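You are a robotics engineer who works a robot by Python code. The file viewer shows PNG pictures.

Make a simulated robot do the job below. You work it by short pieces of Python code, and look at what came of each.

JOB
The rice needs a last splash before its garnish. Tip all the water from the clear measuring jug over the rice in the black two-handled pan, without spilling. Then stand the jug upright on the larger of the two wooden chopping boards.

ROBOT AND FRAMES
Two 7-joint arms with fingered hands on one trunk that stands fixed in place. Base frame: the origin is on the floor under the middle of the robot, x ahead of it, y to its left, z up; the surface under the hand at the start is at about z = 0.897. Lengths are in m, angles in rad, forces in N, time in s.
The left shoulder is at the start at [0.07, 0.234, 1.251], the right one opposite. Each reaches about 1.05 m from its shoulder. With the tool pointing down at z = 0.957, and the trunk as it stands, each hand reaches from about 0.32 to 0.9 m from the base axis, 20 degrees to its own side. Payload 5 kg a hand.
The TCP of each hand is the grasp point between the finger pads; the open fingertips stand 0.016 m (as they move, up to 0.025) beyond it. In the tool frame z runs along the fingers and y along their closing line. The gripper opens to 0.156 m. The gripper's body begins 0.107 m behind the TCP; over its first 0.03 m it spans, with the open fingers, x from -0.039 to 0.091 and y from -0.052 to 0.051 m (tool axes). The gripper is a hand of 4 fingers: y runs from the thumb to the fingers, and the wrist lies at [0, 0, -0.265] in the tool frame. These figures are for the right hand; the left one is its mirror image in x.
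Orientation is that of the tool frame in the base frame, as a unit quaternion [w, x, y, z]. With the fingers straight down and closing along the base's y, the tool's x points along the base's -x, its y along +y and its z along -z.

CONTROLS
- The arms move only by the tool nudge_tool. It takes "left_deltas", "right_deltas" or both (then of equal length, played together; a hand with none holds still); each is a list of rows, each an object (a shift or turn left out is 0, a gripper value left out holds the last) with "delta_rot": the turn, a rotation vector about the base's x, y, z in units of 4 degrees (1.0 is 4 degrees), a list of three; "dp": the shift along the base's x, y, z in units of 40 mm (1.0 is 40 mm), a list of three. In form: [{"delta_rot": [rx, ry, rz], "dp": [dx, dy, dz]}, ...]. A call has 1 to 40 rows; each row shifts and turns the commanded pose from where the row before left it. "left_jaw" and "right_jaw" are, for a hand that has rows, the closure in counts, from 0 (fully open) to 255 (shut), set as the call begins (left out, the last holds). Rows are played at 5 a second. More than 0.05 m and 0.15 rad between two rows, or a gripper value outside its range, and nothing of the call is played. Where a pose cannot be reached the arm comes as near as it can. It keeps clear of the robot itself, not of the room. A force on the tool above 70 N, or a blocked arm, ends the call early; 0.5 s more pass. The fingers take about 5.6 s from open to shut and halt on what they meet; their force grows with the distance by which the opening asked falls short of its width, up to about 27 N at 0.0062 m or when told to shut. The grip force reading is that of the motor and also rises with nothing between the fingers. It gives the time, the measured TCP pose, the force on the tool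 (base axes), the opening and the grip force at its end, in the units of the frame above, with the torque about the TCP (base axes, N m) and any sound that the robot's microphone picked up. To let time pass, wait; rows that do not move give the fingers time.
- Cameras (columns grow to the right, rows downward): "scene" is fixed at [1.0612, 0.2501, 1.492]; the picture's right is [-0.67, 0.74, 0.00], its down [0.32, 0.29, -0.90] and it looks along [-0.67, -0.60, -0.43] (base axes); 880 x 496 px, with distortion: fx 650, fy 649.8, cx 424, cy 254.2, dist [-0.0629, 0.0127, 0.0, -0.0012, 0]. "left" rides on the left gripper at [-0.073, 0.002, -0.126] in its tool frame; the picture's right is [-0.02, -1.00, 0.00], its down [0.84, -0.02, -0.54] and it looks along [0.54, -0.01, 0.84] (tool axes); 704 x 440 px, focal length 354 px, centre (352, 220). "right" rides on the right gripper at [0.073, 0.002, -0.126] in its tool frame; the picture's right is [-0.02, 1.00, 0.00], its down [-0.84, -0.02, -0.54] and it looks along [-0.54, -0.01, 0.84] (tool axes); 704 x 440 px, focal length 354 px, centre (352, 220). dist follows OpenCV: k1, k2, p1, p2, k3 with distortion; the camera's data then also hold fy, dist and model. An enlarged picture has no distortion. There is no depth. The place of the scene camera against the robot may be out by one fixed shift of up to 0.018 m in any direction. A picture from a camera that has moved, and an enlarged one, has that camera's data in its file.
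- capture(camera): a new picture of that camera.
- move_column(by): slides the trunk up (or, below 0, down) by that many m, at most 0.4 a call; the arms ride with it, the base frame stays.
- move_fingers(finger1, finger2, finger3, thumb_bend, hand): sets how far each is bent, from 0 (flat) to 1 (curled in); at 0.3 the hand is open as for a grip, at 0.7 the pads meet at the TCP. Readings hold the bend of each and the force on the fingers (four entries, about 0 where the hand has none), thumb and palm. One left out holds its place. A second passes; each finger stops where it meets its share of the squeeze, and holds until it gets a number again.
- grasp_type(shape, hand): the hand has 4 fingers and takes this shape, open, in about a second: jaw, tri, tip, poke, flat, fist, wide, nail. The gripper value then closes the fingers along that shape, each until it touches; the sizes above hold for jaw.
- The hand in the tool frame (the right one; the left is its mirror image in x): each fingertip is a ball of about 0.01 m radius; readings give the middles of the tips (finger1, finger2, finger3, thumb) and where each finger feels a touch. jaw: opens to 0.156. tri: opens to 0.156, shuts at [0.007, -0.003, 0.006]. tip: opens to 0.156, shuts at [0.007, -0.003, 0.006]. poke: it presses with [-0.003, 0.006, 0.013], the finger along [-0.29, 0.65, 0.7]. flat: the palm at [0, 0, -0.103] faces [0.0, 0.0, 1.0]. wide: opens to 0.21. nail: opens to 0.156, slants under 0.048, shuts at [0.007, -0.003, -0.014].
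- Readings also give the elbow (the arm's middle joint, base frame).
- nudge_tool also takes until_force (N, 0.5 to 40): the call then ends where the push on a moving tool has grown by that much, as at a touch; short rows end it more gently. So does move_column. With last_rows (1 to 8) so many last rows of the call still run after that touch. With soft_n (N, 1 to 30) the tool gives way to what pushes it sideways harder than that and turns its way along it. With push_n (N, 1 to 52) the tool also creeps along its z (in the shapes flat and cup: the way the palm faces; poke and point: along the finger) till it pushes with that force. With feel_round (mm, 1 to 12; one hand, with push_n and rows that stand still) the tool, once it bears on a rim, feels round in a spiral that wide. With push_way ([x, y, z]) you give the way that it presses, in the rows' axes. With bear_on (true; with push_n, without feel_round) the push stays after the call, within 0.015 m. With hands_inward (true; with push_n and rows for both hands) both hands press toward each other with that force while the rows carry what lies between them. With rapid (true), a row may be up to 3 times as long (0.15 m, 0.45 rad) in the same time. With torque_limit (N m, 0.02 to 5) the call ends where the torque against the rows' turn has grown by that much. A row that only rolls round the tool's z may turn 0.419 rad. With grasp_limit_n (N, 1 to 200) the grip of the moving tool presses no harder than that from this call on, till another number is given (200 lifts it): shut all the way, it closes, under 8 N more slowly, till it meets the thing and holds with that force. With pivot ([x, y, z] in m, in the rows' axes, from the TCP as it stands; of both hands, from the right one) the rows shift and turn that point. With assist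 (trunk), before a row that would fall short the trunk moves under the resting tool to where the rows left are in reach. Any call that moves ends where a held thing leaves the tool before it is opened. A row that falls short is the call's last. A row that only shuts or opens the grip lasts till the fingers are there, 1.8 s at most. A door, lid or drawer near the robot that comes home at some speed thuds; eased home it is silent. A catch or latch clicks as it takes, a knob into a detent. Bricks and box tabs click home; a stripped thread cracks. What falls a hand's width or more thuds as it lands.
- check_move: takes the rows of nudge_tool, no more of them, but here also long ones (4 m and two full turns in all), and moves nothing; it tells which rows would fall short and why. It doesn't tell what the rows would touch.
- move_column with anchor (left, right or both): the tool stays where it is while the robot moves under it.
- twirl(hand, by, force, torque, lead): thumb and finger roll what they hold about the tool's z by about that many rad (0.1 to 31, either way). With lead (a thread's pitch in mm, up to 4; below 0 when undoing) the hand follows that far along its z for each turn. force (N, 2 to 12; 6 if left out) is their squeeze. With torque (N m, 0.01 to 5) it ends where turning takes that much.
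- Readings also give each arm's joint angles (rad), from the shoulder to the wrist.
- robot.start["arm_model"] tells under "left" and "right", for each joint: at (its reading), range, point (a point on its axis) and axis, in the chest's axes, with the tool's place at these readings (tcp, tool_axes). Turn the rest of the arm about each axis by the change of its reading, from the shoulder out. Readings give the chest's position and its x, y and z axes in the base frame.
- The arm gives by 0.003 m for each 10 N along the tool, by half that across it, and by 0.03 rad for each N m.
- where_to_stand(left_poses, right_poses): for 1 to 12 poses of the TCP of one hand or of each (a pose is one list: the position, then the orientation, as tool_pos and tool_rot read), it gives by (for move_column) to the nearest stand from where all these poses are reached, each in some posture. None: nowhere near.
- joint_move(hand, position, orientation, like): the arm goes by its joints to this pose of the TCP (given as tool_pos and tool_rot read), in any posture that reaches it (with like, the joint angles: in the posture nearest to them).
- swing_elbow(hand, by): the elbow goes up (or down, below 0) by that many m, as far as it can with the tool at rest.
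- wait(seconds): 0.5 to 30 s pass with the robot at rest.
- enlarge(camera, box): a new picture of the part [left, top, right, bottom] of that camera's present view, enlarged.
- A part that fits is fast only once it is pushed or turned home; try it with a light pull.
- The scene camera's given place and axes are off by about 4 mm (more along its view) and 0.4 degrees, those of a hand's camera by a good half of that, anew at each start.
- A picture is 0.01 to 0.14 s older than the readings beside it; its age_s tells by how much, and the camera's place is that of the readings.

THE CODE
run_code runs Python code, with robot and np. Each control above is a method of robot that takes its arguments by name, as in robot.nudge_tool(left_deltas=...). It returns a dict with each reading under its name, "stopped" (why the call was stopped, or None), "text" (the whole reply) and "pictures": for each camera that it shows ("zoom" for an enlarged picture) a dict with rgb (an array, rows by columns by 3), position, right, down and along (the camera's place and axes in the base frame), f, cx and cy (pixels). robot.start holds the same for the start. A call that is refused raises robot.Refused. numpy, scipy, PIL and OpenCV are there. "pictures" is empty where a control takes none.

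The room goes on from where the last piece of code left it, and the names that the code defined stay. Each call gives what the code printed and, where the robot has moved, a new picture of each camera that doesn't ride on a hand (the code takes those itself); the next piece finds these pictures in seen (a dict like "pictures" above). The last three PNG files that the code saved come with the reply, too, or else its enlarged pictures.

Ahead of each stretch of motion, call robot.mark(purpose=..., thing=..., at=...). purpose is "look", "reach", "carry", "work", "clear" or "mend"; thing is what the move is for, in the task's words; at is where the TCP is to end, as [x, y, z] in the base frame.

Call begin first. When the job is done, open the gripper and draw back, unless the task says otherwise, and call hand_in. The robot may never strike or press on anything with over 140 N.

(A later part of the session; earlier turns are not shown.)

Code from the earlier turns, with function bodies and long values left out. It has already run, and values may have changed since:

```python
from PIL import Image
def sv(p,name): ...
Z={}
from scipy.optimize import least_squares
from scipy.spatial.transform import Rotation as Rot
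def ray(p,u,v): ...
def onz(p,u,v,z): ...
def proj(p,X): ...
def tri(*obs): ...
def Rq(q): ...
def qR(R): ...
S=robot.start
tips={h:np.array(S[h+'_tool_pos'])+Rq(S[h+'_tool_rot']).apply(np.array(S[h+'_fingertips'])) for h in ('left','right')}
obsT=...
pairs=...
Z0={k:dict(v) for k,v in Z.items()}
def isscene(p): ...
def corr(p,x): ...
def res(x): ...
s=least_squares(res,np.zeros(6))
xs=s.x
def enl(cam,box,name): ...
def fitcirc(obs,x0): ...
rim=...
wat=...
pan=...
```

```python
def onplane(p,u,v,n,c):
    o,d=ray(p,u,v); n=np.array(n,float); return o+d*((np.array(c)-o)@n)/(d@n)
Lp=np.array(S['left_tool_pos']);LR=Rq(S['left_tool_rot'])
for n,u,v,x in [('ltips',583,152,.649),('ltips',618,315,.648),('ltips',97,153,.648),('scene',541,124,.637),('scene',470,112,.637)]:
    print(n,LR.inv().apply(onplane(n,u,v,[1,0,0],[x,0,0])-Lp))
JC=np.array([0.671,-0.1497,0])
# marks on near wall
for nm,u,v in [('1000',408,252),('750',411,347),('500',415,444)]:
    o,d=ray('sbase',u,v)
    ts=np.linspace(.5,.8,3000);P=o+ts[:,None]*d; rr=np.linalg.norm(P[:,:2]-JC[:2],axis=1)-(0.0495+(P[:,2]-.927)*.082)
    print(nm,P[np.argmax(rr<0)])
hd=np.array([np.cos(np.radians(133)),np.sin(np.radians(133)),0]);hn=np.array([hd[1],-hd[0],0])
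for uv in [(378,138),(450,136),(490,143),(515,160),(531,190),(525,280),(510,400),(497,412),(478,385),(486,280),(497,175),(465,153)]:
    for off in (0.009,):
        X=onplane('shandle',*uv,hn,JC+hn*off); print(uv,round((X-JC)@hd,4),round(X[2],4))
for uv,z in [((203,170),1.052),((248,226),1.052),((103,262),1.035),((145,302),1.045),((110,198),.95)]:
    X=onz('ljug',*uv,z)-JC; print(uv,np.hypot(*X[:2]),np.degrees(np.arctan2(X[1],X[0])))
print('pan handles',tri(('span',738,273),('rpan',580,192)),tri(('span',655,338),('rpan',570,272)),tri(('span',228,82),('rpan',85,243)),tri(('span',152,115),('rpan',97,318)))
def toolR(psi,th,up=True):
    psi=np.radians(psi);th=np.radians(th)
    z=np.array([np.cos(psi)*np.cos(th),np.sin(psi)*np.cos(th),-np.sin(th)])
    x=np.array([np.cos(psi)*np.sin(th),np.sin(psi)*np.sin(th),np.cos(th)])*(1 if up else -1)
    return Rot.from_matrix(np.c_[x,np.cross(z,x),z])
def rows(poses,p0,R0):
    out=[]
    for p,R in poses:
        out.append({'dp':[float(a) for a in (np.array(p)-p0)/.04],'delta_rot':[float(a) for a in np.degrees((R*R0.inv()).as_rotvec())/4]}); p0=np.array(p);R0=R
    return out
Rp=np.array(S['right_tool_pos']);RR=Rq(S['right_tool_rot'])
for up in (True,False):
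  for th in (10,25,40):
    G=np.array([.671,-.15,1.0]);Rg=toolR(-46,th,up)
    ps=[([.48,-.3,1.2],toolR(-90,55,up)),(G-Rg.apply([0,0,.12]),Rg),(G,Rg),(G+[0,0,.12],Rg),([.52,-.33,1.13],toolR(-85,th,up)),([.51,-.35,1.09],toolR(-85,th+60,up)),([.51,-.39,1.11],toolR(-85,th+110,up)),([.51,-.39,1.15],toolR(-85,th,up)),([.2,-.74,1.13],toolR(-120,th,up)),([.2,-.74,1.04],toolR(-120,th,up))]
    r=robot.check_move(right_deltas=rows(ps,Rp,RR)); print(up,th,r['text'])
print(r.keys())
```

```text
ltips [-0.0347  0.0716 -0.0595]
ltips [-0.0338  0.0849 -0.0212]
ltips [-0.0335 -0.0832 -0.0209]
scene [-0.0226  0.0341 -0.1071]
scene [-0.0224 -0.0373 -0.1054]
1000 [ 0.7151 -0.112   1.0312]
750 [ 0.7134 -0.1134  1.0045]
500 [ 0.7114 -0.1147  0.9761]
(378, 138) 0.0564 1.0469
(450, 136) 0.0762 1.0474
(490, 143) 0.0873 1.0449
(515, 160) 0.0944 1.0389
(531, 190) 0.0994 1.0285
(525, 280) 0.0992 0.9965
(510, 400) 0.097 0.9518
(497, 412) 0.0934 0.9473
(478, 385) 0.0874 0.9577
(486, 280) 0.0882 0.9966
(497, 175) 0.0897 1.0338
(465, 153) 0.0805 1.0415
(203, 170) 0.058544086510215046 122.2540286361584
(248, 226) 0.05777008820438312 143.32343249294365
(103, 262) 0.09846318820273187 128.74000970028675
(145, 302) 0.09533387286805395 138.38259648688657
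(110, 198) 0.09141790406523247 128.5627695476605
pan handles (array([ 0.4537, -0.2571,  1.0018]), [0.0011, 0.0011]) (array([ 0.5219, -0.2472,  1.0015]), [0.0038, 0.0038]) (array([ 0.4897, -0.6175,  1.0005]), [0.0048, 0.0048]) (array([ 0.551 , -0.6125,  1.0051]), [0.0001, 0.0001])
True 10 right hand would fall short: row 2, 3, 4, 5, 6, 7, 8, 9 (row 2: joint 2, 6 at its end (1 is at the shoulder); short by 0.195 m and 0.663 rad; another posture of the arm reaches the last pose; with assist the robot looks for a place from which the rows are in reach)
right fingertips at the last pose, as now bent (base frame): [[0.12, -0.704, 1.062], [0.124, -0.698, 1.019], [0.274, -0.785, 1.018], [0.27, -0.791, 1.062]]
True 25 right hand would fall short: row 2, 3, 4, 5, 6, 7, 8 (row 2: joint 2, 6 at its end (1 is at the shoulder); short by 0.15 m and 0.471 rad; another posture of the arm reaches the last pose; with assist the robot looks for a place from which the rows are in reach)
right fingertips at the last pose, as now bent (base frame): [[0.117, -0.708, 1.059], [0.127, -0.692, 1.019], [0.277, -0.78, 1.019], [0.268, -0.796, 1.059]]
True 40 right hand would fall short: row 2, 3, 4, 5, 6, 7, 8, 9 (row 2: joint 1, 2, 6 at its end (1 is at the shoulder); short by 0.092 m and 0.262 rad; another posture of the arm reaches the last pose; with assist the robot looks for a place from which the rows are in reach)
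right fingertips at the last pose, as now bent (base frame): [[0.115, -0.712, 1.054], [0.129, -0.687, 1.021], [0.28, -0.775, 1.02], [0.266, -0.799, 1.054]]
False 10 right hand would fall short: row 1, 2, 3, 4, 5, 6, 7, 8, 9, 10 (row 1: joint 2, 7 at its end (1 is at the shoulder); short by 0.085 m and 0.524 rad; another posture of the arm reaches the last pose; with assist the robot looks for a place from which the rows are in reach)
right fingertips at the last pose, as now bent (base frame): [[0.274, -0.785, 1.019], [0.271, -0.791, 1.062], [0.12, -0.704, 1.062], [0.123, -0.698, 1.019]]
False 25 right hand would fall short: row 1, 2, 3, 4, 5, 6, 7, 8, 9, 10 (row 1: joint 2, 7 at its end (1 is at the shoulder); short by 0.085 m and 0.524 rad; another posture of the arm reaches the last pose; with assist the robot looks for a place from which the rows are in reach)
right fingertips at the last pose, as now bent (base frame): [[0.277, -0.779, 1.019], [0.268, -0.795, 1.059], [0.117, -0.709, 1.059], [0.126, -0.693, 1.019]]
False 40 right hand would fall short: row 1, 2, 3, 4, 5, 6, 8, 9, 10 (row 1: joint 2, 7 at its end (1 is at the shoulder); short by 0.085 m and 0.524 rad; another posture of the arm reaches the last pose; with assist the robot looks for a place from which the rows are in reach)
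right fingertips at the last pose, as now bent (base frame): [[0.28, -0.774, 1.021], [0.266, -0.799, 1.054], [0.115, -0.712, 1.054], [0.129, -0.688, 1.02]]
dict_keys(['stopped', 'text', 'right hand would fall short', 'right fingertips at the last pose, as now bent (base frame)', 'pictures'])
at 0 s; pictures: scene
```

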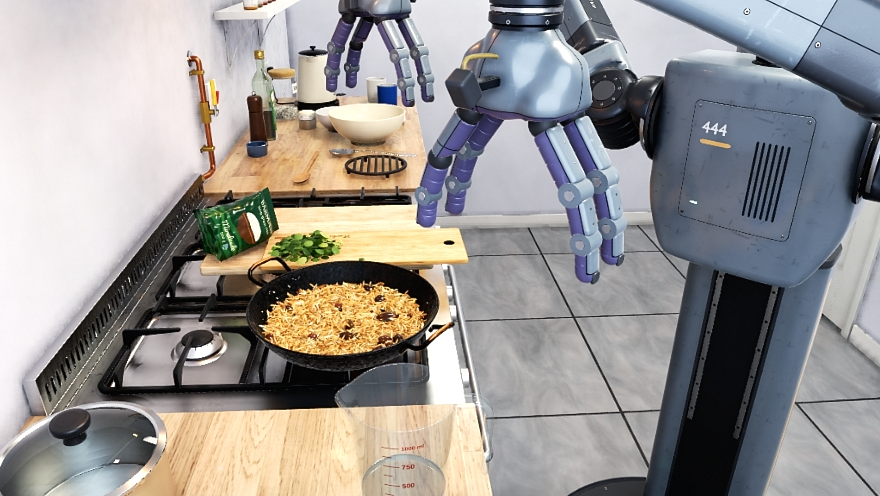

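```python
AM=S['arm_model']['right'];Q0=np.array(AM['at']);LIM=np.array(AM['range']);PT=np.array(AM['point']);AX=np.array(AM['axis']);AX/=np.linalg.norm(AX,axis=1)[:,None]
TA=np.array(AM['tool_axes']).T
def rod(a,t):
    K=np.array([[0,-a[2],a[1]],[a[2],0,-a[0]],[-a[1],a[0],0]]);return np.eye(3)+np.sin(t)*K+(1-np.cos(t))*K@K
def fk(q,h=1.25,full=False):
    R=np.eye(3);t=np.array([0.0009,0,h]);ps=[];ax=[]
    for i in range(7):
        ps.append(R@PT[i]+t);ax.append(R@AX[i])
        Ri=rod(AX[i],q[i]-Q0[i]); t=t+R@(PT[i]-Ri@PT[i]);R=R@Ri
    p=R@np.array(AM['tcp'])+t
    return (p,R@TA,np.array(ps),np.array(ax)) if full else (p,R@TA)
MID=LIM.mean(1);HW=(LIM[:,1]-LIM[:,0])/2
def ik(p,R,q,h=1.25,n=60,k=0.15):
    q=np.array(q,float);M=R.as_matrix()
    for it in range(n):
        pp,RRm,ps,ax=fk(q,h,True)
        e=np.r_[p-pp,0.3*Rot.from_matrix(M@RRm.T).as_rotvec()]
        J=np.r_[np.cross(ax,pp-ps).T,0.3*ax.T]
        Ji=J.T@np.linalg.inv(J@J.T+1e-4*np.eye(6))
        g=-((q-MID)/HW)**7/HW*(k if it<n-4 else 0)
        dq=Ji@e+(np.eye(7)-Ji@J)@g
        q=np.clip(q+dq*min(1,.4/np.abs(dq).max()),LIM[:,0],LIM[:,1])
    return q,np.linalg.norm(e)
def marg(q): return np.minimum(q-LIM[:,0],LIM[:,1]-q)
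print(fk(S['right_joint angles']))
import time;t0=time.time()
for h in (1.25,1.40,1.5):
  for th in (15,35):
    G=np.array([.671,-.15,1.0]);Rg=toolR(-46,th)
    ps=[(G-Rg.apply([0,0,.13]),Rg),(G,Rg),(G+[0,0,.1],Rg),([.52,-.33,1.12],toolR(-85,th)),([.51,-.35,1.09],toolR(-85,th+60)),([.51,-.39,1.11],toolR(-85,th+110)),([.51,-.39,1.13],toolR(-85,th)),([.2,-.74,1.11],toolR(-120,th)),([.2,-.74,1.04],toolR(-120,th))]
    for seed in ([1.0,0.0,0.5,1.0,1,1.5,0],[1.0,0.0,0.5,1.0,-1,-1.5,0]):
        q=seed;print('h',h,'th',th)
        for p,R in ps:
            q,e=ik(np.array(p),R,q,h,40);print('  ',np.round(q,2),round(e,3),round(marg(q).min(),2),np.round(fk(q,h,True)[2][3],2))
print(time.time()-t0)
```

```text
2.38 -0.2   2.12  1.89  0.95  1.7  -1.39] 0.0 0.2 [ 0.33 -0.19  1.49]
   [ 2.77 -0.4   2.57  2.2  -0.72  1.03  0.72] 0.338 0.0 [ 0.22 -0.11  1.55]
   [ 2.33 -0.11  2.15  2.13 -1.17  0.63  0.87] 0.0 0.29 [ 0.34 -0.22  1.48]
   [ 2.13 -0.07  2.22  2.07 -1.14  0.59  1.02] 0.0 0.33 [ 0.38 -0.24  1.42]
h 1.25 th 15
   [ 0.1  -0.21 -0.8   1.72 -1.41 -1.68  2.78] 0.0 0.19 [ 0.13 -0.14  0.92]
   [ 0.19 -0.1  -0.61  1.66 -1.25 -1.52  2.82] 0.0 0.19 [ 0.16 -0.18  0.91]
   [ 0.33 -0.13 -0.62  1.75 -1.2  -1.62  2.62] 0.0 0.27 [ 0.21 -0.17  0.93]
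   [ 0.22 -0.2  -0.3   1.9  -1.59 -1.85  2.59] 0.0 0.15 [ 0.18 -0.15  0.92]
   [ 0.76 -0.4   0.32  1.96 -1.23 -2.01  2.18] 0.13 0.0 [ 0.32 -0.11  1.03]
   [ 2.25 -0.24  2.15  1.59 -2.   -1.81  2.01] 0.0 0.16 [ 0.35 -0.17  1.46]
   [ 2.61 -0.4   2.57  2.33 -2.62 -0.81  3.  ] 0.48 0.0 [ 0.26 -0.11  1.52]
   [ 1.15 -0.4   1.56  2.14 -2.11 -0.54  2.57] 0.051 0.0 [ 0.38 -0.13  1.11]
   [ 0.57 -0.4   1.22  2.06 -1.68 -0.89  2.56] 0.005 0.0 [ 0.26 -0.12  0.97]
h 1.25 th 35
   [ 0.28 -0.29 -0.58  2.12  1.99  1.93 -0.91] 0.0 0.08 [ 0.19 -0.12  0.94]
   [ 0.27 -0.15 -0.37  2.01  2.22  1.73 -0.82] 0.0 0.25 [ 0.19 -0.17  0.93]
   [ 0.44 -0.22 -0.35  2.05  2.18  1.86 -0.99] 0.0 0.15 [ 0.24 -0.15  0.95]
   [ 0.34 -0.3  -0.18  2.28  1.61  2.   -1.02] 0.0 0.01 [ 0.21 -0.12  0.95]
   [ 1.11 -0.4   0.78  2.25  1.53  2.01 -1.53] 0.237 0.0 [ 0.38 -0.12  1.12]
   [ 2.39  0.12  2.26  1.74  0.87  1.84 -1.34] 0.0 0.17 [ 0.32 -0.3   1.49]
   [ 2.92 -0.4   2.57  2.2  -0.45  0.78  0.23] 0.224 0.0 [ 0.17 -0.11  1.57]
   [ 2.57 -0.09  1.97  2.15 -0.72  0.44  0.17] 0.0 0.31 [ 0.27 -0.23  1.54]
   [ 2.37 -0.03  2.01  2.14 -0.69  0.32  0.31] 0.0 0.37 [ 0.33 -0.25  1.49]
h 1.25 th 35
   [ 0.3  -0.3  -0.71  1.81 -1.08 -1.92  2.56] 0.0 0.09 [ 0.19 -0.11  0.94]
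   [ 0.3  -0.17 -0.55  1.73 -0.93 -1.71  2.63] 0.0 0.24 [ 0.2  -0.16  0.93]
   [ 0.47 -0.22 -0.53  1.77 -0.92 -1.85  2.47] 0.0 0.15 [ 0.25 -0.14  0.96]
   [ 0.37 -0.31 -0.2   1.94 -1.41 -2.    2.46] 0.0 0.01 [ 0.22 -0.12  0.95]
   [ 1.14 -0.4   0.79  1.91 -1.37 -2.01  2.  ] 0.208 0.0 [ 0.38 -0.12  1.13]
   [ 2.29  0.07  2.34  1.45 -2.07 -1.93  2.07] 0.0 0.08 [ 0.35 -0.28  1.46]
   [ 2.71 -0.4   2.57  2.31 -2.74 -0.74  3.  ] 0.367 0.0 [ 0.24 -0.11  1.54]
   [ 1.8  -0.35  1.8   2.14 -2.31 -0.48  2.36] 0.0 0.05 [ 0.4  -0.14  1.32]
   [ 1.62 -0.34  1.84  2.1  -2.09 -0.47  2.32] 0.0 0.06 [ 0.41 -0.15  1.26]
h 1.4 th 15
   [-0.04 -0.15 -0.71  1.84  1.7   1.56 -0.35] 0.0 0.25 [ 0.08 -0.16  1.06]
   [ 0.1  -0.02 -0.54  1.73  1.91  1.43 -0.31] 0.0 0.38 [ 0.13 -0.21  1.05]
   [ 0.14 -0.03 -0.53  1.92  1.95  1.51 -0.52] 0.0 0.37 [ 0.15 -0.21  1.06]
   [-0.02 -0.16 -0.28  2.1   1.56  1.79 -0.51] 0.0 0.22 [ 0.1  -0.17  1.05]
   [ 0.31 -0.4   0.4   2.27  2.25  2.01 -0.99] 0.039 0.0 [ 0.2  -0.11  1.1 ]
   [ 1.97 -0.25  2.09  1.92  1.3   1.69 -1.58] 0.0 0.15 [ 0.4  -0.17  1.52]
   [ 2.33 -0.4   2.57  2.07 -0.8   1.    1.04] 0.334 0.0 [ 0.33 -0.11  1.61]
   [ 1.88 -0.05  2.27  1.97 -1.03  0.54  1.12] 0.0 0.3 [ 0.41 -0.24  1.49]
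   [ 1.68 -0.05  2.29  1.86 -0.89  0.51  1.14] 0.0 0.27 [ 0.42 -0.24  1.42]
h 1.4 th 15
   [-0.05 -0.2  -0.71  1.5  -1.49 -1.52  3.  ] 0.031 0.0 [ 0.08 -0.14  1.06]
   [ 0.05 -0.16 -0.49  1.4  -1.43 -1.31  3.  ] 0.037 0.0 [ 0.12 -0.16  1.06]
   [ 0.13 -0.11 -0.58  1.59 -1.3  -1.45  2.91] 0.0 0.09 [ 0.14 -0.18  1.06]
   [ 0.01 -0.17 -0.28  1.76 -1.51 -1.79  2.95] 0.0 0.05 [ 0.11 -0.17  1.06]
   [ 0.34 -0.4   0.2   2.01 -0.84 -2.01  2.49] 0.027 0.0 [ 0.21 -0.1   1.1 ]
   [ 1.82 -0.3   1.99  1.58 -1.65 -1.82  1.86] 0.0 0.11 [ 0.41 -0.16  1.47]
   [ 2.23 -0.4   2.57  2.29 -2.41 -0.73  3.  ] 0.507 0.0 [ 0.35 -0.11  1.58]
   [ 0.66 -0.4   1.46  1.96 -1.88 -0.7   2.83] 0.058 0.0 [ 0.28 -0.13  1.14]
   [ 0.1  -0.32  1.01  1.82 -1.51 -1.09  2.96] 0.0 0.04 [ 0.12 -0.15  1.06]
h 1.4 th 35
   [ 0.06 -0.19 -0.57  2.02  2.07  1.72 -0.63] 0.0 0.21 [ 0.12 -0.15  1.06]
   [ 0.13 -0.08 -0.39  1.83  2.26  1.52 -0.56] 0.0 0.32 [ 0.15 -0.19  1.06]
   [ 0.22 -0.12 -0.38  1.97  2.24  1.66 -0.73] 0.0 0.28 [ 0.18 -0.18  1.07]
   [ 0.06 -0.22 -0.15  2.22  1.83  1.89 -0.66] 0.0 0.12 [ 0.12 -0.15  1.06]
   [ 0.64 -0.4   0.77  2.22  2.17  2.01 -1.25] 0.16 0.0 [ 0.29 -0.12  1.15]
   [ 2.01  0.1   2.27  1.7   1.12  1.8  -1.55] 0.0 0.2 [ 0.39 -0.29  1.53]
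   [ 2.54 -0.4   2.57  2.16 -0.57  0.64  0.62] 0.248 0.0 [ 0.28 -0.11  1.66]
   [ 2.17  0.05  2.12  2.07 -0.78  0.26  0.59] 0.0 0.44 [ 0.37 -0.28  1.58]
   [ 1.95  0.07  2.18  2.   -0.68  0.19  0.67] 0.0 0.38 [ 0.4  -0.29  1.51]
h 1.4 th 35
   [ 0.07 -0.22 -0.7   1.71 -1.1  -1.69  2.81] 0.0 0.18 [ 0.12 -0.13  1.06]
   [ 0.13 -0.13 -0.53  1.56 -0.98 -1.48  2.87] 0.0 0.13 [ 0.14 -0.17  1.06]
   [ 0.23 -0.15 -0.55  1.69 -0.94 -1.63  2.71] 0.0 0.25 [ 0.18 -0.16  1.07]
   [ 0.09 -0.24 -0.23  1.89 -1.27 -1.87  2.8 ] 0.0 0.14 [ 0.13 -0.14  1.06]
   [ 0.65 -0.4   0.58  1.94 -0.84 -2.01  2.27] 0.131 0.0 [ 0.29 -0.11  1.15]
   [ 1.91  0.04  2.28  1.37 -1.82 -1.9   1.89] 0.0 0.1 [ 0.41 -0.27  1.5 ]
   [ 2.28 -0.4   2.57  2.27 -2.5  -0.59  3.  ] 0.398 0.0 [ 0.34 -0.11  1.59]
   [ 1.57 -0.29  2.02  2.05 -2.15 -0.34  2.52] 0.0 0.11 [ 0.42 -0.16  1.39]
   [ 1.35 -0.31  2.    1.95 -1.97 -0.38  2.53] 0.0 0.1 [ 0.4  -0.16  1.31]
h 1.5 th 15
   [-0.04 -0.15 -0.68  1.61  1.7   1.5  -0.13] 0.0 0.25 [ 0.08 -0.16  1.16]
   [ 0.13 -0.03 -0.56  1.48  1.89  1.38 -0.08] 0.0 0.37 [ 0.14 -0.21  1.16]
   [ 0.11 -0.   -0.55  1.73  1.93  1.45 -0.31] 0.0 0.4 [ 0.14 -0.21  1.15]
   [-0.07 -0.13 -0.25  1.93  1.64  1.75 -0.28] 0.0 0.25 [ 0.08 -0.18  1.15]
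   [ 0.1  -0.27  0.37  2.15  2.58  1.96 -0.73] 0.0 0.05 [ 0.13 -0.15  1.16]
   [ 1.57 -0.32  1.96  1.84  1.64  1.8  -1.63] 0.0 0.09 [ 0.41 -0.15  1.49]
   [ 2.1  -0.4   2.57  2.3   2.57 -1.11 -1.57] 0.562 0.0 [ 0.37 -0.11  1.64]
   [ 1.56 -0.12  2.42  2.09  1.91 -0.45 -1.43] 0.0 0.15 [ 0.42 -0.21  1.47]
   [ 1.41 -0.07  2.48  1.92  2.02 -0.5  -1.45] 0.0 0.09 [ 0.41 -0.23  1.42]
h 1.5 th 15
   [-0.05 -0.21 -0.66  1.26 -1.52 -1.46  3.  ] 0.1 0.0 [ 0.08 -0.14  1.16]
   [ 0.08 -0.18 -0.45  1.13 -1.52 -1.25  3.  ] 0.111 0.0 [ 0.13 -0.16  1.16]
   [ 0.05 -0.17 -0.49  1.4  -1.44 -1.3   3.  ] 0.037 0.0 [ 0.12 -0.16  1.16]
   [-0.06 -0.2  -0.23  1.58 -1.51 -1.7   3.  ] 0.053 0.0 [ 0.08 -0.16  1.16]
   [ 0.12 -0.26  0.1   1.97 -0.58 -1.95  2.72] 0.0 0.06 [ 0.14 -0.14  1.17]
   [ 1.28 -0.35  1.59  1.51 -1.12 -2.01  1.9 ] 0.007 0.0 [ 0.4  -0.14  1.4 ]
   [-0.1  -0.17 -0.13  1.68 -1.49 -1.6   3.  ] 0.035 0.0 [ 0.07 -0.17  1.15]
   [-0.1  -0.19  0.83  1.77 -1.35 -1.26  3.  ] 0.019 0.0 [ 0.06 -0.19  1.15]
   [-0.02 -0.24  0.93  1.59 -1.49 -1.14  3.  ] 0.067 0.0 [ 0.08 -0.18  1.15]
h 1.5 th 35
   [-0.01 -0.15 -0.55  1.87  2.09  1.58 -0.45] 0.0 0.25 [ 0.1  -0.16  1.15]
   [ 0.11 -0.05 -0.4   1.64  2.25  1.39 -0.37] 0.0 0.35 [ 0.14 -0.2   1.16]
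   [ 0.14 -0.07 -0.39  1.83  2.26  1.53 -0.55] 0.0 0.33 [ 0.15 -0.2   1.16]
   [-0.05 -0.16 -0.13  2.09  1.95  1.8  -0.43] 0.0 0.2 [ 0.09 -0.17  1.15]
   [ 0.35 -0.4   0.73  2.08  2.59  2.01 -1.  ] 0.038 0.0 [ 0.21 -0.12  1.2 ]
   [ 1.7   0.06  2.25  1.59  1.36  1.85 -1.62] 0.0 0.16 [ 0.42 -0.28  1.53]
   [ 2.46 -0.4   2.57  2.51  2.34 -0.72 -1.5 ] 0.557 0.0 [ 0.3  -0.11  1.74]
   [ 1.43 -0.27  2.13  2.21  2.    0.24 -1.5 ] 0.0 0.13 [ 0.41 -0.17  1.43]
   [ 1.31 -0.23  2.2   2.08  2.04  0.18 -1.43] 0.0 0.17 [ 0.4  -0.18  1.39]
h 1.5 th 35
   [-0.02 -0.21 -0.65  1.56 -1.12 -1.53  2.99] 0.0 0.02 [ 0.09 -0.14  1.16]
   [ 0.07 -0.2  -0.43  1.34 -1.1  -1.28  3.  ] 0.007 0.0 [ 0.13 -0.15  1.16]
   [ 0.13 -0.15 -0.52  1.55 -0.99 -1.47  2.86] 0.0 0.14 [ 0.14 -0.17  1.16]
   [-0.03 -0.22 -0.21  1.77 -1.21 -1.75  3.  ] 0.001 0.0 [ 0.09 -0.15  1.16]
   [ 0.35 -0.39  0.44  1.91 -0.47 -2.01  2.5 ] 0.028 0.0 [ 0.21 -0.11  1.2 ]
   [ 1.54 -0.02  2.08  1.24 -1.45 -2.    1.86] 0.0 0.0 [ 0.42 -0.25  1.47]
   [ 1.98 -0.4   2.57  2.2  -2.41 -0.52  3.  ] 0.417 0.0 [ 0.38 -0.11  1.61]
   [ 1.32 -0.29  2.06  1.9  -2.03 -0.34  2.63] 0.0 0.11 [ 0.4  -0.16  1.4 ]
   [ 1.06 -0.32  1.97  1.76 -1.88 -0.42  2.72] 0.0 0.08 [ 0.36 -0.15  1.32]
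0.8234891891479492
at 0 s; pictures: none, as the robot has not moved
```

```python
def jugR(yaw,tilt):
    # jug frame: x = spout, z = up
    return Rot.from_euler('z',yaw,degrees=True)*Rot.from_euler('y',tilt,degrees=True)
for th in (20,):
  for py,ey in ((-60,-110),(-46,-120),(-80,-135),(-30,-100)):
    G=np.array([.671,-.15,1.0]);Rg=toolR(44,th);Rel=jugR(-46,0).inv()*Rg
    ps=[([.46,-.40,1.2],(Rot.from_rotvec((Rg*RR.inv()).as_rotvec()*.5)*RR)),(G-Rg.apply([0,0,.13])+[0,0,.03],Rg),(G,Rg),(G+[0,0,.11],Rg),([.47,-.33,1.13],jugR(py,0)*Rel),([.47,-.35,1.1],jugR(py,60)*Rel),([.49,-.39,1.11],jugR(py,110)*Rel),([.49,-.39,1.14],jugR(py,0)*Rel),([.2,-.74,1.13],jugR(ey,0)*Rel),([.2,-.74,1.04],jugR(ey,0)*Rel)]
    ps.append((ps[-1][0]-ps[-1][1].apply([0,0,.12]),ps[-1][1]))
    r=robot.check_move(right_deltas=rows(ps,Rp,RR)); print(th,py,ey,r['text'])
    print(robot.where_to_stand(right_poses=[list(map(float,list(p)+qR(R))) for p,R in ps[1:]])['text'])
print(np.degrees((Rg*RR.inv()).as_rotvec()))
```

```text
20 -60 -110 right hand would fall short: row 5, 6, 7, 8, 9, 10, 11 (row 5: joint 4, 7 at its end (1 is at the shoulder); short by 0.068 m and 0.052 rad; another posture of the arm reaches the last pose; with assist the robot looks for a place from which the rows are in reach)
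right fingertips at the last pose, as now bent (base frame): [[0.076, -0.787, 1.101], [0.062, -0.782, 1.06], [0.122, -0.618, 1.059], [0.136, -0.624, 1.101]]
by: 0.0
20 -46 -120 right hand would fall short: row 9, 10, 11 (row 9: joint 2, 5 at its end (1 is at the shoulder); short by 0.351 m and 0.995 rad; another posture of the arm reaches the last pose; with assist the robot looks for a place from which the rows are in reach)
right fingertips at the last pose, as now bent (base frame): [[0.07, -0.765, 1.101], [0.057, -0.757, 1.06], [0.144, -0.607, 1.059], [0.157, -0.614, 1.101]]
by: 0.0
20 -80 -135 right hand would fall short: row 5, 6, 7, 8, 9, 10, 11 (row 5: joint 4, 7 at its end (1 is at the shoulder); short by 0.147 m and 0.332 rad; another posture of the arm reaches the last pose; with assist the robot looks for a place from which the rows are in reach)
right fingertips at the last pose, as now bent (base frame): [[0.068, -0.73, 1.101], [0.057, -0.72, 1.06], [0.181, -0.597, 1.059], [0.191, -0.608, 1.101]]
by: -0.2
20 -30 -100 right hand would fall short: row 9, 10, 11 (row 9: joint 2, 5 at its end (1 is at the shoulder); short by 0.279 m and 0.75 rad; another posture of the arm reaches the last pose; with assist the robot looks for a place from which the rows are in reach)
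right fingertips at the last pose, as now bent (base frame): [[0.087, -0.808, 1.101], [0.072, -0.805, 1.06], [0.102, -0.634, 1.059], [0.117, -0.636, 1.101]]
by: 0.0
[  80.6756   32.4611 -115.1829]
at 0 s; pictures: scene
```

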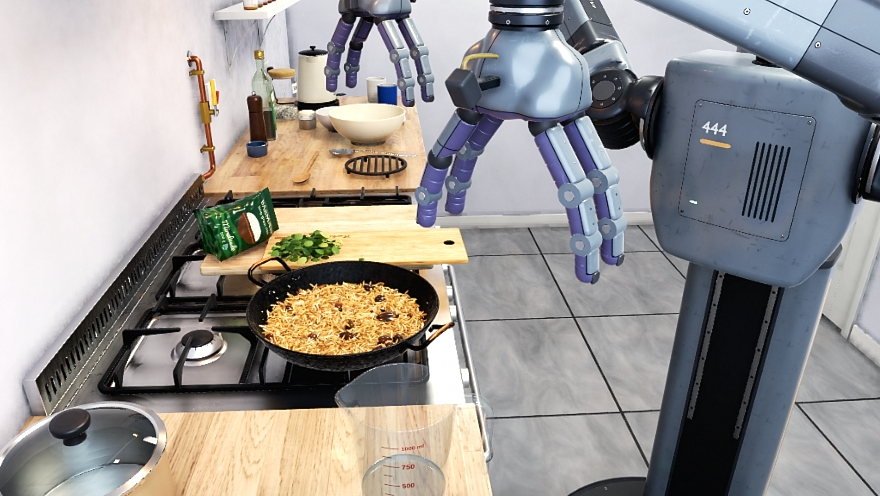

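```python
from scipy.spatial.transform import Slerp
def dense(ps,p0,R0,n=12):
    out=[]
    for p,R in ps:
        p=np.array(p,float);rv=(R*R0.inv()).as_rotvec()
        for i in range(1,n+1): out.append((p0+(p-p0)*i/n,Rot.from_rotvec(rv*i/n)*R0))
        p0=p;R0=R
    return out
def track(ps,p0,R0,q,h,k=0.05,n=12):
    for i,(p,R) in enumerate(dense(ps,p0,R0,n)):
        q,e=ik(p,R,q,h,8,k)
        if i%n==n-1:
            f=fk(q,h,True);print('  ',np.round(q,2),round(e,3),round(marg(q).min(),2),'elb',np.round(f[2][3],2),'wr',np.round(f[2][5],2))
    return q
def plan(th,py,ey,p0):
    G=np.array([.671,-.15,1.0]);Rg=toolR(44,th);Rel=jugR(-46,0).inv()*Rg
    ps=[([.46,-.40,(p0[2]+1.1)/2],(Rot.from_rotvec((Rg*RR.inv()).as_rotvec()*.5)*RR)),(G-Rg.apply([0,0,.13])+[0,0,.03],Rg),(G,Rg),(G+[0,0,.11],Rg),([.51,-.32,1.12],jugR(py,0)*Rel),([.51,-.34,1.1],jugR(py,60)*Rel),([.51,-.38,1.11],jugR(py,110)*Rel),([.49,-.45,1.13],jugR(py,0)*Rel),([.2,-.74,1.13],jugR(ey,0)*Rel),([.2,-.74,1.04],jugR(ey,0)*Rel)]
    ps.append((ps[-1][0]-ps[-1][1].apply([0,0,.12]),ps[-1][1])); return ps
for h in (1.25,1.5):
  for py,ey in ((-55,-130),(-80,-160)):
    p0=Rp+[0,0,h-1.25];ps=plan(20,py,ey,p0);print(h,py,ey,'from start')
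    track(ps,p0,RR,np.array(S['right_joint angles']),h)
    if h>1.3:
      for seed in ([-.5,.5,0,2,0,-.5,0],[-.5,.5,0,2,1.5,.5,-1.5]):
        q,e=ik(*ps[1],seed,h);print('seeded');track(ps[1:],*ps[1],q,h)
```

```text
0.0 0.15 elb [-0.12 -0.49  1.1 ] wr [ 0.29 -0.59  1.22]
   [ 1.18  2.57 -1.53  2.51  2.86 -0.12  0.49] 0.398 0.0 elb [-0.18 -0.45  1.36] wr [ 0.18 -0.53  1.15]
   [ 1.34  2.57 -1.86  2.51  2.86 -0.29 -0.02] 0.465 0.0 elb [-0.2  -0.45  1.3 ] wr [ 0.16 -0.5   1.07]
   [ 1.04  2.57 -2.03  2.11  2.86 -1.16 -0.54] 0.574 0.0 elb [-0.18 -0.45  1.38] wr [-0.02 -0.62  1.02]
1.25 -80 -160 from start
   [ 0.46  2.19 -0.67  1.82 -0.32  1.4   2.32] 0.0 0.38 elb [ 0.01 -0.53  1.43] wr [ 0.44 -0.57  1.39]
   [ 0.76  1.84 -1.23  2.37  0.39  0.18  2.5 ] 0.0 0.14 elb [ 0.03 -0.58  1.3 ] wr [ 0.4  -0.41  1.17]
   [ 0.84  1.36 -1.34  2.11  0.22 -0.03  2.54] 0.0 0.4 elb [ 0.15 -0.57  1.19] wr [ 0.49 -0.32  1.09]
   [ 1.66  1.45 -1.87  2.3   1.02 -0.2   2.01] 0.0 0.22 elb [ 0.15 -0.58  1.25] wr [ 0.49 -0.32  1.2 ]
   [ 1.32  2.37 -1.82  2.51 -0.15 -0.24  3.  ] 0.193 0.0 elb [-0.15 -0.5   1.3 ] wr [ 0.26 -0.47  1.19]
   [ 1.29  2.27 -1.85  2.51  0.83  0.24  3.  ] 0.07 0.0 elb [-0.13 -0.52  1.3 ] wr [ 0.28 -0.5   1.14]
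   [-0.03  2.33 -0.97  2.47  1.51  1.29  3.  ] 0.132 0.0 elb [ 0.1  -0.51  1.47] wr [ 0.28 -0.51  1.08]
   [ 0.8   2.57 -1.23  2.51  1.65  0.27  1.68] 0.115 0.0 elb [-0.12 -0.45  1.45] wr [ 0.24 -0.56  1.24]
   [ 0.35  2.57 -1.2   2.51  2.86  0.87  1.13] 0.228 0.0 elb [-0.01 -0.45  1.52] wr [ 0.17 -0.53  1.13]
   [ 0.43  2.57 -1.37  2.51  2.86  1.04  1.02] 0.128 0.0 elb [-0.04 -0.45  1.51] wr [ 0.13 -0.53  1.12]
   [ 0.65  2.57 -1.42  2.51  2.86  1.08  0.83] 0.208 0.0 elb [-0.09 -0.45  1.47] wr [ 0.15 -0.53  1.12]
1.5 -55 -130 from start
   [ 0.45  2.07 -0.85  1.87 -0.43  1.22  2.22] 0.0 0.5 elb [ 0.03 -0.55  1.64] wr [ 0.44 -0.57  1.52]
   [ 0.41  1.44 -1.25  2.08  1.1   0.28  1.46] 0.0 0.44 elb [ 0.11 -0.58  1.44] wr [ 0.4  -0.41  1.17]
   [ 0.48  1.02 -1.23  1.75  1.14  0.14  1.34] 0.0 0.76 elb [ 0.18 -0.52  1.32] wr [ 0.49 -0.32  1.09]
   [ 0.18  1.06 -0.73  2.    1.06 -0.15  1.38] 0.0 0.51 elb [ 0.13 -0.53  1.32] wr [ 0.49 -0.32  1.2 ]
   [-1.15  1.1   0.4   2.19  0.24  0.26  2.11] 0.065 0.0 elb [-0.05 -0.55  1.41] wr [ 0.33 -0.46  1.23]
   [-1.15  1.48  0.19  1.84  0.45  0.84  3.  ] 0.021 0.0 elb [ 0.06 -0.58  1.46] wr [ 0.36 -0.55  1.15]
   [-1.15  2.29 -0.24  1.72  1.35  1.78  3.  ] 0.23 0.0 elb [ 0.29 -0.5   1.56] wr [ 0.42 -0.59  1.16]
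   [-0.56  2.17 -0.77  2.09  1.38  1.09  1.58] 0.0 0.4 elb [ 0.19 -0.54  1.64] wr [ 0.29 -0.59  1.22]
   [-0.27  2.09 -1.42  2.22  2.34  1.43  1.56] 0.0 0.29 elb [ 0.11 -0.55  1.64] wr [ 0.01 -0.58  1.22]
   [-0.22  1.83 -1.42  2.03  2.32  1.41  1.47] 0.0 0.49 elb [ 0.09 -0.58  1.56] wr [ 0.01 -0.58  1.13]
   [-0.28  1.86 -1.6   2.23  2.22  1.68  1.47] 0.0 0.29 elb [ 0.09 -0.58  1.57] wr [-0.08 -0.51  1.17]
seeded
   [-0.42  0.46  0.16  2.09  1.43 -0.81  0.54] 0.0 0.42 elb [-0.03 -0.39  1.2 ] wr [ 0.4  -0.41  1.17]
   [-0.11  0.34 -0.12  1.76  1.29 -0.7   0.5 ] 0.0 0.74 elb [ 0.07 -0.35  1.17] wr [ 0.49 -0.32  1.09]
   [-0.13  0.39 -0.08  2.01  1.11 -0.79  0.81] 0.0 0.51 elb [ 0.06 -0.36  1.17] wr [ 0.49 -0.32  1.2 ]
   [-0.71  0.36  0.47  2.3   1.51 -0.84  0.55] 0.0 0.21 elb [-0.12 -0.37  1.23] wr [ 0.31 -0.46  1.21]
   [-0.5   0.45  0.51  1.92  1.97 -1.2   1.2 ] 0.0 0.6 elb [-0.05 -0.4   1.22] wr [ 0.35 -0.55  1.15]
   [-0.38  0.48  0.52  1.61  2.3  -1.39  1.8 ] 0.0 0.56 elb [-0.02 -0.41  1.21] wr [ 0.36 -0.59  1.08]
   [-0.56  0.32  0.76  2.09  1.68 -1.18  0.42] 0.0 0.42 elb [-0.08 -0.36  1.21] wr [ 0.29 -0.59  1.22]
   [-0.69 -0.26  1.19  2.25  1.15 -0.6   0.93] 0.0 0.14 elb [-0.14 -0.17  1.22] wr [ 0.01 -0.58  1.22]
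   [-0.69 -0.23  1.1   2.07  1.33 -0.48  0.68] 0.0 0.18 elb [-0.14 -0.18  1.22] wr [ 0.01 -0.58  1.13]
   [-1.   -0.4   1.12  2.26  1.77 -0.47  0.43] 0.016 0.0 elb [-0.2  -0.12  1.31] wr [-0.07 -0.52  1.18]
seeded
   [-0.39  1.19 -0.14  2.06  2.24 -0.24  0.24] 0.0 0.46 elb [ 0.05 -0.56  1.36] wr [ 0.4  -0.41  1.17]
   [ 0.23  0.93 -0.78  1.76  1.87 -0.16  0.49] 0.0 0.75 elb [ 0.15 -0.5   1.28] wr [ 0.49 -0.32  1.09]
   [ 1.09  1.22 -1.63  1.99  2.24  0.09  0.55] 0.0 0.53 elb [ 0.2  -0.55  1.43] wr [ 0.49 -0.32  1.2 ]
   [ 0.61  1.79 -1.54  2.3   1.31  0.45  1.33] 0.0 0.21 elb [ 0.05 -0.58  1.54] wr [ 0.31 -0.46  1.21]
   [ 0.36  1.6  -1.39  1.86  0.59  0.88  2.96] 0.0 0.04 elb [ 0.08 -0.59  1.48] wr [ 0.35 -0.55  1.15]
   [ 1.06  1.43 -2.2   1.6   0.73  1.33  3.  ] 0.218 0.0 elb [ 0.13 -0.58  1.45] wr [ 0.35 -0.59  1.08]
   [ 1.29  1.94 -2.2   2.    0.45  0.6   2.09] 0.0 0.37 elb [-0.03 -0.57  1.51] wr [ 0.29 -0.59  1.22]
   [ 1.21  2.55 -2.24  2.25  1.99  0.63  1.05] 0.0 0.01 elb [-0.2  -0.45  1.58] wr [ 0.01 -0.58  1.22]
   [ 1.19  2.18 -2.45  2.05  2.01  0.96  1.17] 0.0 0.12 elb [-0.11 -0.53  1.55] wr [ 0.01 -0.58  1.13]
   [ 0.88  2.22 -2.48  2.25  1.89  1.23  1.26] 0.0 0.08 elb [-0.1  -0.53  1.6 ] wr [-0.08 -0.51  1.17]
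1.5 -80 -160 from start
   [ 0.45  2.07 -0.85  1.87 -0.43  1.22  2.22] 0.0 0.5 elb [ 0.03 -0.55  1.64] wr [ 0.44 -0.57  1.52]
   [ 0.41  1.44 -1.25  2.08  1.1   0.28  1.46] 0.0 0.44 elb [ 0.11 -0.58  1.44] wr [ 0.4  -0.41  1.17]
   [ 0.48  1.02 -1.23  1.75  1.14  0.14  1.34] 0.0 0.76 elb [ 0.18 -0.52  1.32] wr [ 0.49 -0.32  1.09]
   [ 0.18  1.06 -0.73  2.    1.06 -0.15  1.38] 0.0 0.51 elb [ 0.13 -0.53  1.32] wr [ 0.49 -0.32  1.2 ]
   [-0.89  0.38  0.12  2.39  0.27 -0.27  1.64] 0.0 0.12 elb [-0.16 -0.37  1.27] wr [ 0.27 -0.36  1.21]
   [-1.15  1.13  0.24  2.17  0.91  0.44  2.52] 0.005 0.0 elb [-0.05 -0.55  1.41] wr [ 0.28 -0.46  1.15]
   [-1.15  1.87 -0.05  1.97  1.43  1.4   3.  ] 0.108 0.0 elb [ 0.18 -0.57  1.51] wr [ 0.32 -0.5   1.11]
   [-0.57  2.22 -0.65  2.34  2.05  1.13  1.26] 0.0 0.17 elb [ 0.2  -0.53  1.65] wr [ 0.25 -0.49  1.22]
   [ 0.06  2.09 -1.32  2.31  2.86  1.38  1.25] 0.07 0.0 elb [ 0.07 -0.55  1.65] wr [ 0.12 -0.51  1.22]
   [ 0.7   1.85 -1.91  2.11  2.86  1.39  1.11] 0.006 0.0 elb [ 0.02 -0.58  1.54] wr [ 0.12 -0.51  1.13]
   [ 0.68  1.9  -1.99  2.41  2.81  1.64  1.09] 0.0 0.06 elb [ 0.01 -0.58  1.56] wr [ 0.08 -0.4   1.17]
seeded
   [-0.42  0.46  0.16  2.09  1.43 -0.81  0.54] 0.0 0.42 elb [-0.03 -0.39  1.2 ] wr [ 0.4  -0.41  1.17]
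   [-0.11  0.34 -0.12  1.76  1.29 -0.7   0.5 ] 0.0 0.74 elb [ 0.07 -0.35  1.17] wr [ 0.49 -0.32  1.09]
   [-0.13  0.39 -0.08  2.01  1.11 -0.79  0.81] 0.0 0.51 elb [ 0.06 -0.36  1.17] wr [ 0.49 -0.32  1.2 ]
   [-0.78  0.05  0.21  2.45  0.7  -0.53  1.02] 0.0 0.06 elb [-0.15 -0.26  1.23] wr [ 0.27 -0.36  1.21]
   [-0.67  0.16  0.5   2.2   1.69 -0.8   1.33] 0.0 0.31 elb [-0.12 -0.3   1.21] wr [ 0.28 -0.46  1.15]
   [-0.54  0.13  0.62  1.93  2.13 -1.03  1.79] 0.0 0.54 elb [-0.08 -0.3   1.19] wr [ 0.28 -0.51  1.08]
   [-0.75  0.14  0.6   2.35  1.25 -0.69  0.77] 0.0 0.16 elb [-0.14 -0.3   1.23] wr [ 0.25 -0.49  1.22]
   [-0.36 -0.4   1.02  2.25 -0.23 -0.48  1.91] 0.036 0.0 elb [-0.03 -0.12  1.18] wr [ 0.12 -0.52  1.23]
   [-0.41 -0.4   0.98  1.97 -0.58 -0.25  2.32] 0.013 0.0 elb [-0.05 -0.12  1.19] wr [ 0.12 -0.51  1.14]
   [-0.89 -0.4   0.7   2.19 -1.4  -0.28  3.  ] 0.163 0.0 elb [-0.17 -0.12  1.27] wr [ 0.11 -0.42  1.19]
seeded
   [-0.39  1.19 -0.14  2.06  2.24 -0.24  0.24] 0.0 0.46 elb [ 0.05 -0.56  1.36] wr [ 0.4  -0.41  1.17]
   [ 0.23  0.93 -0.78  1.76  1.87 -0.16  0.49] 0.0 0.75 elb [ 0.15 -0.5   1.28] wr [ 0.49 -0.32  1.09]
   [ 1.09  1.22 -1.63  1.99  2.24  0.09  0.55] 0.0 0.53 elb [ 0.2  -0.55  1.43] wr [ 0.49 -0.32  1.2 ]
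   [ 1.05  1.74 -1.87  2.46  2.37  0.67  0.46] 0.0 0.05 elb [ 0.04 -0.58  1.51] wr [ 0.27 -0.36  1.21]
   [ 0.96  1.69 -2.01  2.2   1.38  0.72  2.28] 0.0 0.31 elb [ 0.05 -0.59  1.5 ] wr [ 0.28 -0.46  1.15]
   [ 0.82  1.54 -2.    1.94  1.19  1.16  3.  ] 0.085 0.0 elb [ 0.09 -0.58  1.46] wr [ 0.28 -0.51  1.08]
   [ 0.98  1.97 -1.87  2.36  1.86  0.5   0.97] 0.0 0.16 elb [-0.02 -0.57  1.55] wr [ 0.25 -0.49  1.22]
   [ 1.02  2.24 -2.    2.33  2.86  1.21  0.8 ] 0.0 0.01 elb [-0.1  -0.53  1.59] wr [ 0.11 -0.51  1.22]
   [ 1.08  1.94 -2.22  2.12  2.8   1.34  0.99] 0.0 0.06 elb [-0.03 -0.57  1.53] wr [ 0.11 -0.51  1.13]
   [ 0.98  2.   -2.24  2.42  2.72  1.58  0.98] 0.0 0.09 elb [-0.04 -0.56  1.55] wr [ 0.08 -0.4   1.17]
at 0 s; pictures: none, as the robot has not moved
```

```python
from scipy.interpolate import CubicSpline
def ease(n,a=0.25):
    t=(np.arange(n)+.5)/n; v=np.minimum(1,np.minimum(t,1-t)/a); v=np.sin(v*np.pi/2); return np.cumsum(v)/v.sum()
def bez(P,s):
    P=[np.array(p,float) for p in P]
    while len(P)>1: P=[a+(b-a)*s for a,b in zip(P,P[1:])]
    return P[0]
def rint(R0,R1,s): return Rot.from_rotvec((R1*R0.inv()).as_rotvec()*s)*R0
def mx(rw): return max(np.linalg.norm(r['dp'])*.04 for r in rw),max(np.radians(np.linalg.norm(r['delta_rot'])*4) for r in rw)
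TH=22;G=np.array([.671,-.15,.992]);Rg=toolR(43.5,TH);PRE=G-Rg.apply([0,0,.12])+[0,0,.025]
path1=[(bez([Rp,[.45,-.39,1.15],PRE],s),rint(RR,Rg,s)) for s in ease(24)]
rw1=rows(path1,Rp,RR);print(PRE,mx(rw1))
print(robot.check_move(right_deltas=rw1)['text'])
q=np.array(S['right_joint angles'])
for p,R in path1:
    q,e=ik(p,R,q,1.25,8,.05);f=fk(q,1.25,True);print(np.round(p,3),np.round(q,2),round(e,3),np.round(f[2][3],2),np.round(f[2][5],2))
```

```text
[ 0.5903 -0.2266  1.062 ] (np.float64(0.0230833664989761), np.float64(0.12807766217995362))
every row is in reach
right fingertips at the last pose, as now bent (base frame): [[0.66, -0.28, 1.081], [0.648, -0.291, 1.041], [0.528, -0.165, 1.04], [0.54, -0.154, 1.081]]
[ 0.343 -0.513  1.286] [ 0.69  2.44 -0.52  1.83 -0.85  1.72  1.38] 0.0 [-0.07 -0.47  1.47] [ 0.34 -0.51  1.55]
[ 0.347 -0.508  1.28 ] [ 0.68  2.42 -0.52  1.82 -0.84  1.72  1.43] 0.0 [-0.07 -0.48  1.47] [ 0.35 -0.52  1.54]
[ 0.354 -0.5    1.272] [ 0.65  2.39 -0.52  1.82 -0.81  1.72  1.51] 0.0 [-0.06 -0.48  1.46] [ 0.36 -0.52  1.54]
[ 0.363 -0.49   1.261] [ 0.62  2.37 -0.52  1.81 -0.77  1.71  1.6 ] 0.0 [-0.05 -0.49  1.46] [ 0.37 -0.53  1.52]
[ 0.374 -0.478  1.249] [ 0.59  2.34 -0.53  1.81 -0.73  1.69  1.71] 0.0 [-0.04 -0.5   1.46] [ 0.39 -0.53  1.51]
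[ 0.385 -0.464  1.236] [ 0.56  2.31 -0.55  1.81 -0.68  1.66  1.81] 0.0 [-0.02 -0.5   1.46] [ 0.4  -0.54  1.49]
[ 0.397 -0.451  1.223] [ 0.53  2.28 -0.56  1.81 -0.62  1.62  1.91] 0.0 [-0.02 -0.51  1.45] [ 0.41 -0.54  1.47]
[ 0.409 -0.437  1.21 ] [ 0.51  2.26 -0.58  1.82 -0.57  1.58  2.01] 0.0 [-0.01 -0.52  1.45] [ 0.42 -0.55  1.45]
[ 0.421 -0.423  1.198] [ 0.5   2.23 -0.61  1.83 -0.52  1.52  2.11] 0.0 [-0.   -0.52  1.44] [ 0.42 -0.55  1.43]
[ 0.433 -0.409  1.186] [ 0.49  2.21 -0.64  1.85 -0.47  1.46  2.19] 0.0 [ 0.   -0.53  1.43] [ 0.43 -0.55  1.41]
[ 0.445 -0.395  1.174] [ 0.49  2.19 -0.67  1.87 -0.42  1.39  2.28] 0.0 [ 0.01 -0.53  1.43] [ 0.43 -0.55  1.39]
[ 0.458 -0.38   1.162] [ 0.48  2.17 -0.7   1.9  -0.37  1.32  2.35] 0.0 [ 0.01 -0.54  1.42] [ 0.43 -0.55  1.36]
[ 0.471 -0.365  1.151] [ 0.48  2.15 -0.74  1.93 -0.32  1.23  2.42] 0.0 [ 0.01 -0.54  1.42] [ 0.43 -0.55  1.34]
[ 0.484 -0.351  1.14 ] [ 0.48  2.14 -0.78  1.97 -0.27  1.14  2.48] 0.0 [ 0.01 -0.54  1.41] [ 0.43 -0.54  1.32]
[ 0.497 -0.335  1.129] [ 0.48  2.12 -0.81  2.01 -0.22  1.04  2.54] 0.0 [ 0.02 -0.55  1.4 ] [ 0.43 -0.53  1.3 ]
[ 0.51  -0.32   1.119] [ 0.48  2.1  -0.85  2.06 -0.16  0.93  2.59] 0.0 [ 0.02 -0.55  1.4 ] [ 0.43 -0.52  1.27]
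[ 0.523 -0.305  1.108] [ 0.49  2.07 -0.88  2.11 -0.11  0.82  2.63] 0.0 [ 0.02 -0.55  1.39] [ 0.42 -0.5   1.25]
[ 0.537 -0.289  1.098] [ 0.49  2.04 -0.91  2.16 -0.05  0.7   2.66] 0.0 [ 0.02 -0.56  1.38] [ 0.42 -0.49  1.23]
[ 0.55  -0.273  1.088] [ 0.5   2.   -0.94  2.21  0.02  0.57  2.68] 0.0 [ 0.03 -0.56  1.37] [ 0.42 -0.47  1.21]
[ 0.563 -0.258  1.08 ] [ 0.52  1.95 -0.98  2.25  0.08  0.44  2.69] 0.0 [ 0.03 -0.57  1.35] [ 0.42 -0.45  1.19]
[ 0.574 -0.245  1.072] [ 0.55  1.9  -1.02  2.29  0.15  0.32  2.68] 0.0 [ 0.04 -0.58  1.33] [ 0.41 -0.43  1.18]
[ 0.583 -0.235  1.067] [ 0.6   1.85 -1.08  2.32  0.21  0.22  2.65] 0.0 [ 0.05 -0.58  1.32] [ 0.41 -0.41  1.17]
[ 0.588 -0.229  1.063] [ 0.66  1.81 -1.14  2.34  0.27  0.16  2.62] 0.0 [ 0.05 -0.58  1.3 ] [ 0.41 -0.4   1.16]
[ 0.59  -0.227  1.062] [ 0.69  1.8  -1.16  2.35  0.29  0.13  2.6 ] 0.0 [ 0.05 -0.58  1.3 ] [ 0.41 -0.4   1.16]
at 0 s; pictures: scene
```

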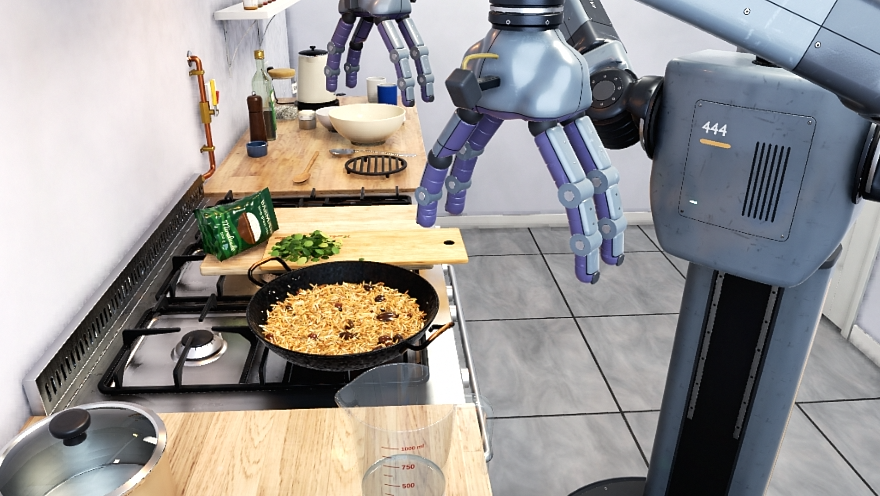

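```python
def show(r):
    global last
    last=r
    for k in r:
        if k.startswith('right') or k in('stopped','time','chest position') or 'sound' in k: print(k,r[k])
def cap(name,cam='right'):
    p=robot.capture(camera=cam)['pictures'][cam]; sv(p,name+'.png'); Z[name]=corr(p,xs) if cam=='scene' else p; return Z[name]
robot.mark(purpose='reach',thing='clear measuring jug',at=[float(a) for a in G])
show(robot.nudge_tool(right_deltas=rw1,right_jaw=52))
cur=(PRE.copy(),Rg)
cap('r1');cap('l1','left')
```

```text
stopped None
time 5.2
right_tool_pos [0.5907, -0.2269, 1.0614]
right_tool_rot [-0.206, 0.769, 0.308, 0.521]
right_wrist_force [0.0, 1.1, 0.9]
right_torque [-0.01, 0.0, -0.01]
right_finger_gap 0.1225
right_grip_force 0.0
right_shape jaw
right_bend [0.38, 0.38, 0.38, 0.39]
right_finger forces [0.0, 0.0, 0.0, 0.0, 0.0, 0.1]
right_fingertips [[0.0221, 0.0718, 0.0062], [-0.0217, 0.0721, 0.0056], [-0.0223, -0.0725, 0.0067], [0.022, -0.0723, 0.0062]]
right_joint angles [0.681, 1.798, -1.154, 2.356, 0.353, 0.12, 2.532]
right_elbow [0.0482, -0.5842, 1.297]
right joints allow a turn about the tool's z of [1.222, -6.283]
chest position [0.0009, 0.0003, 1.2501]
at 5 s; pictures: scene, r1.png, l1.png
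```

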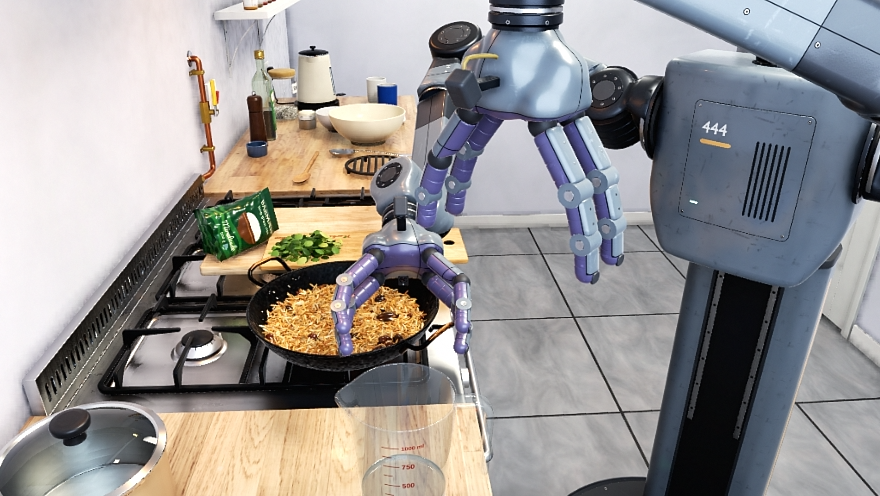

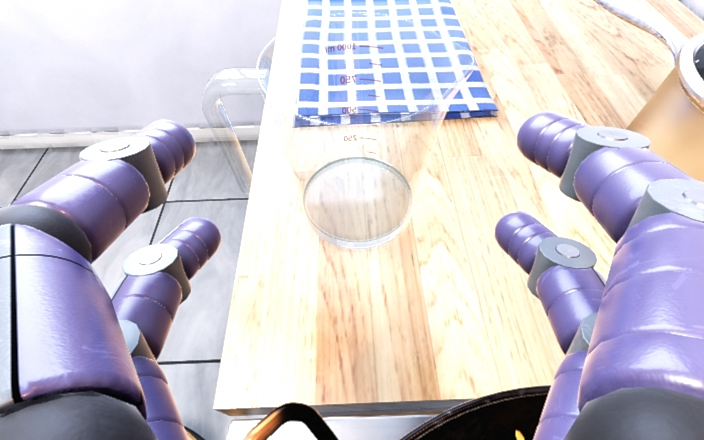

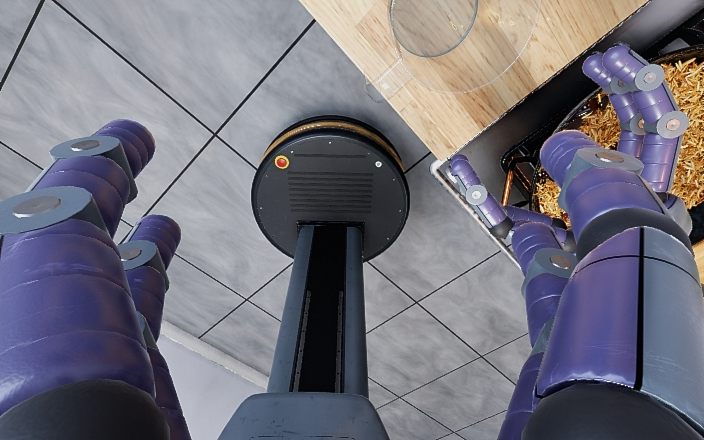

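```python
enl('right',[180,10,500,260],'rjug');enl('right',[185,50,345,210],'rhandle');enl('left',[420,30,704,240],'lfing')
for n in ('rjug','rhandle'):
    a=(Z[n]['rgb']/255.)**3.0; Image.fromarray((a*255).astype('uint8')).resize((1408,880),Image.LANCZOS).save(n+'.png')
```

```text
at 5 s; pictures: lfing.png, rjug.png, rhandle.png
```

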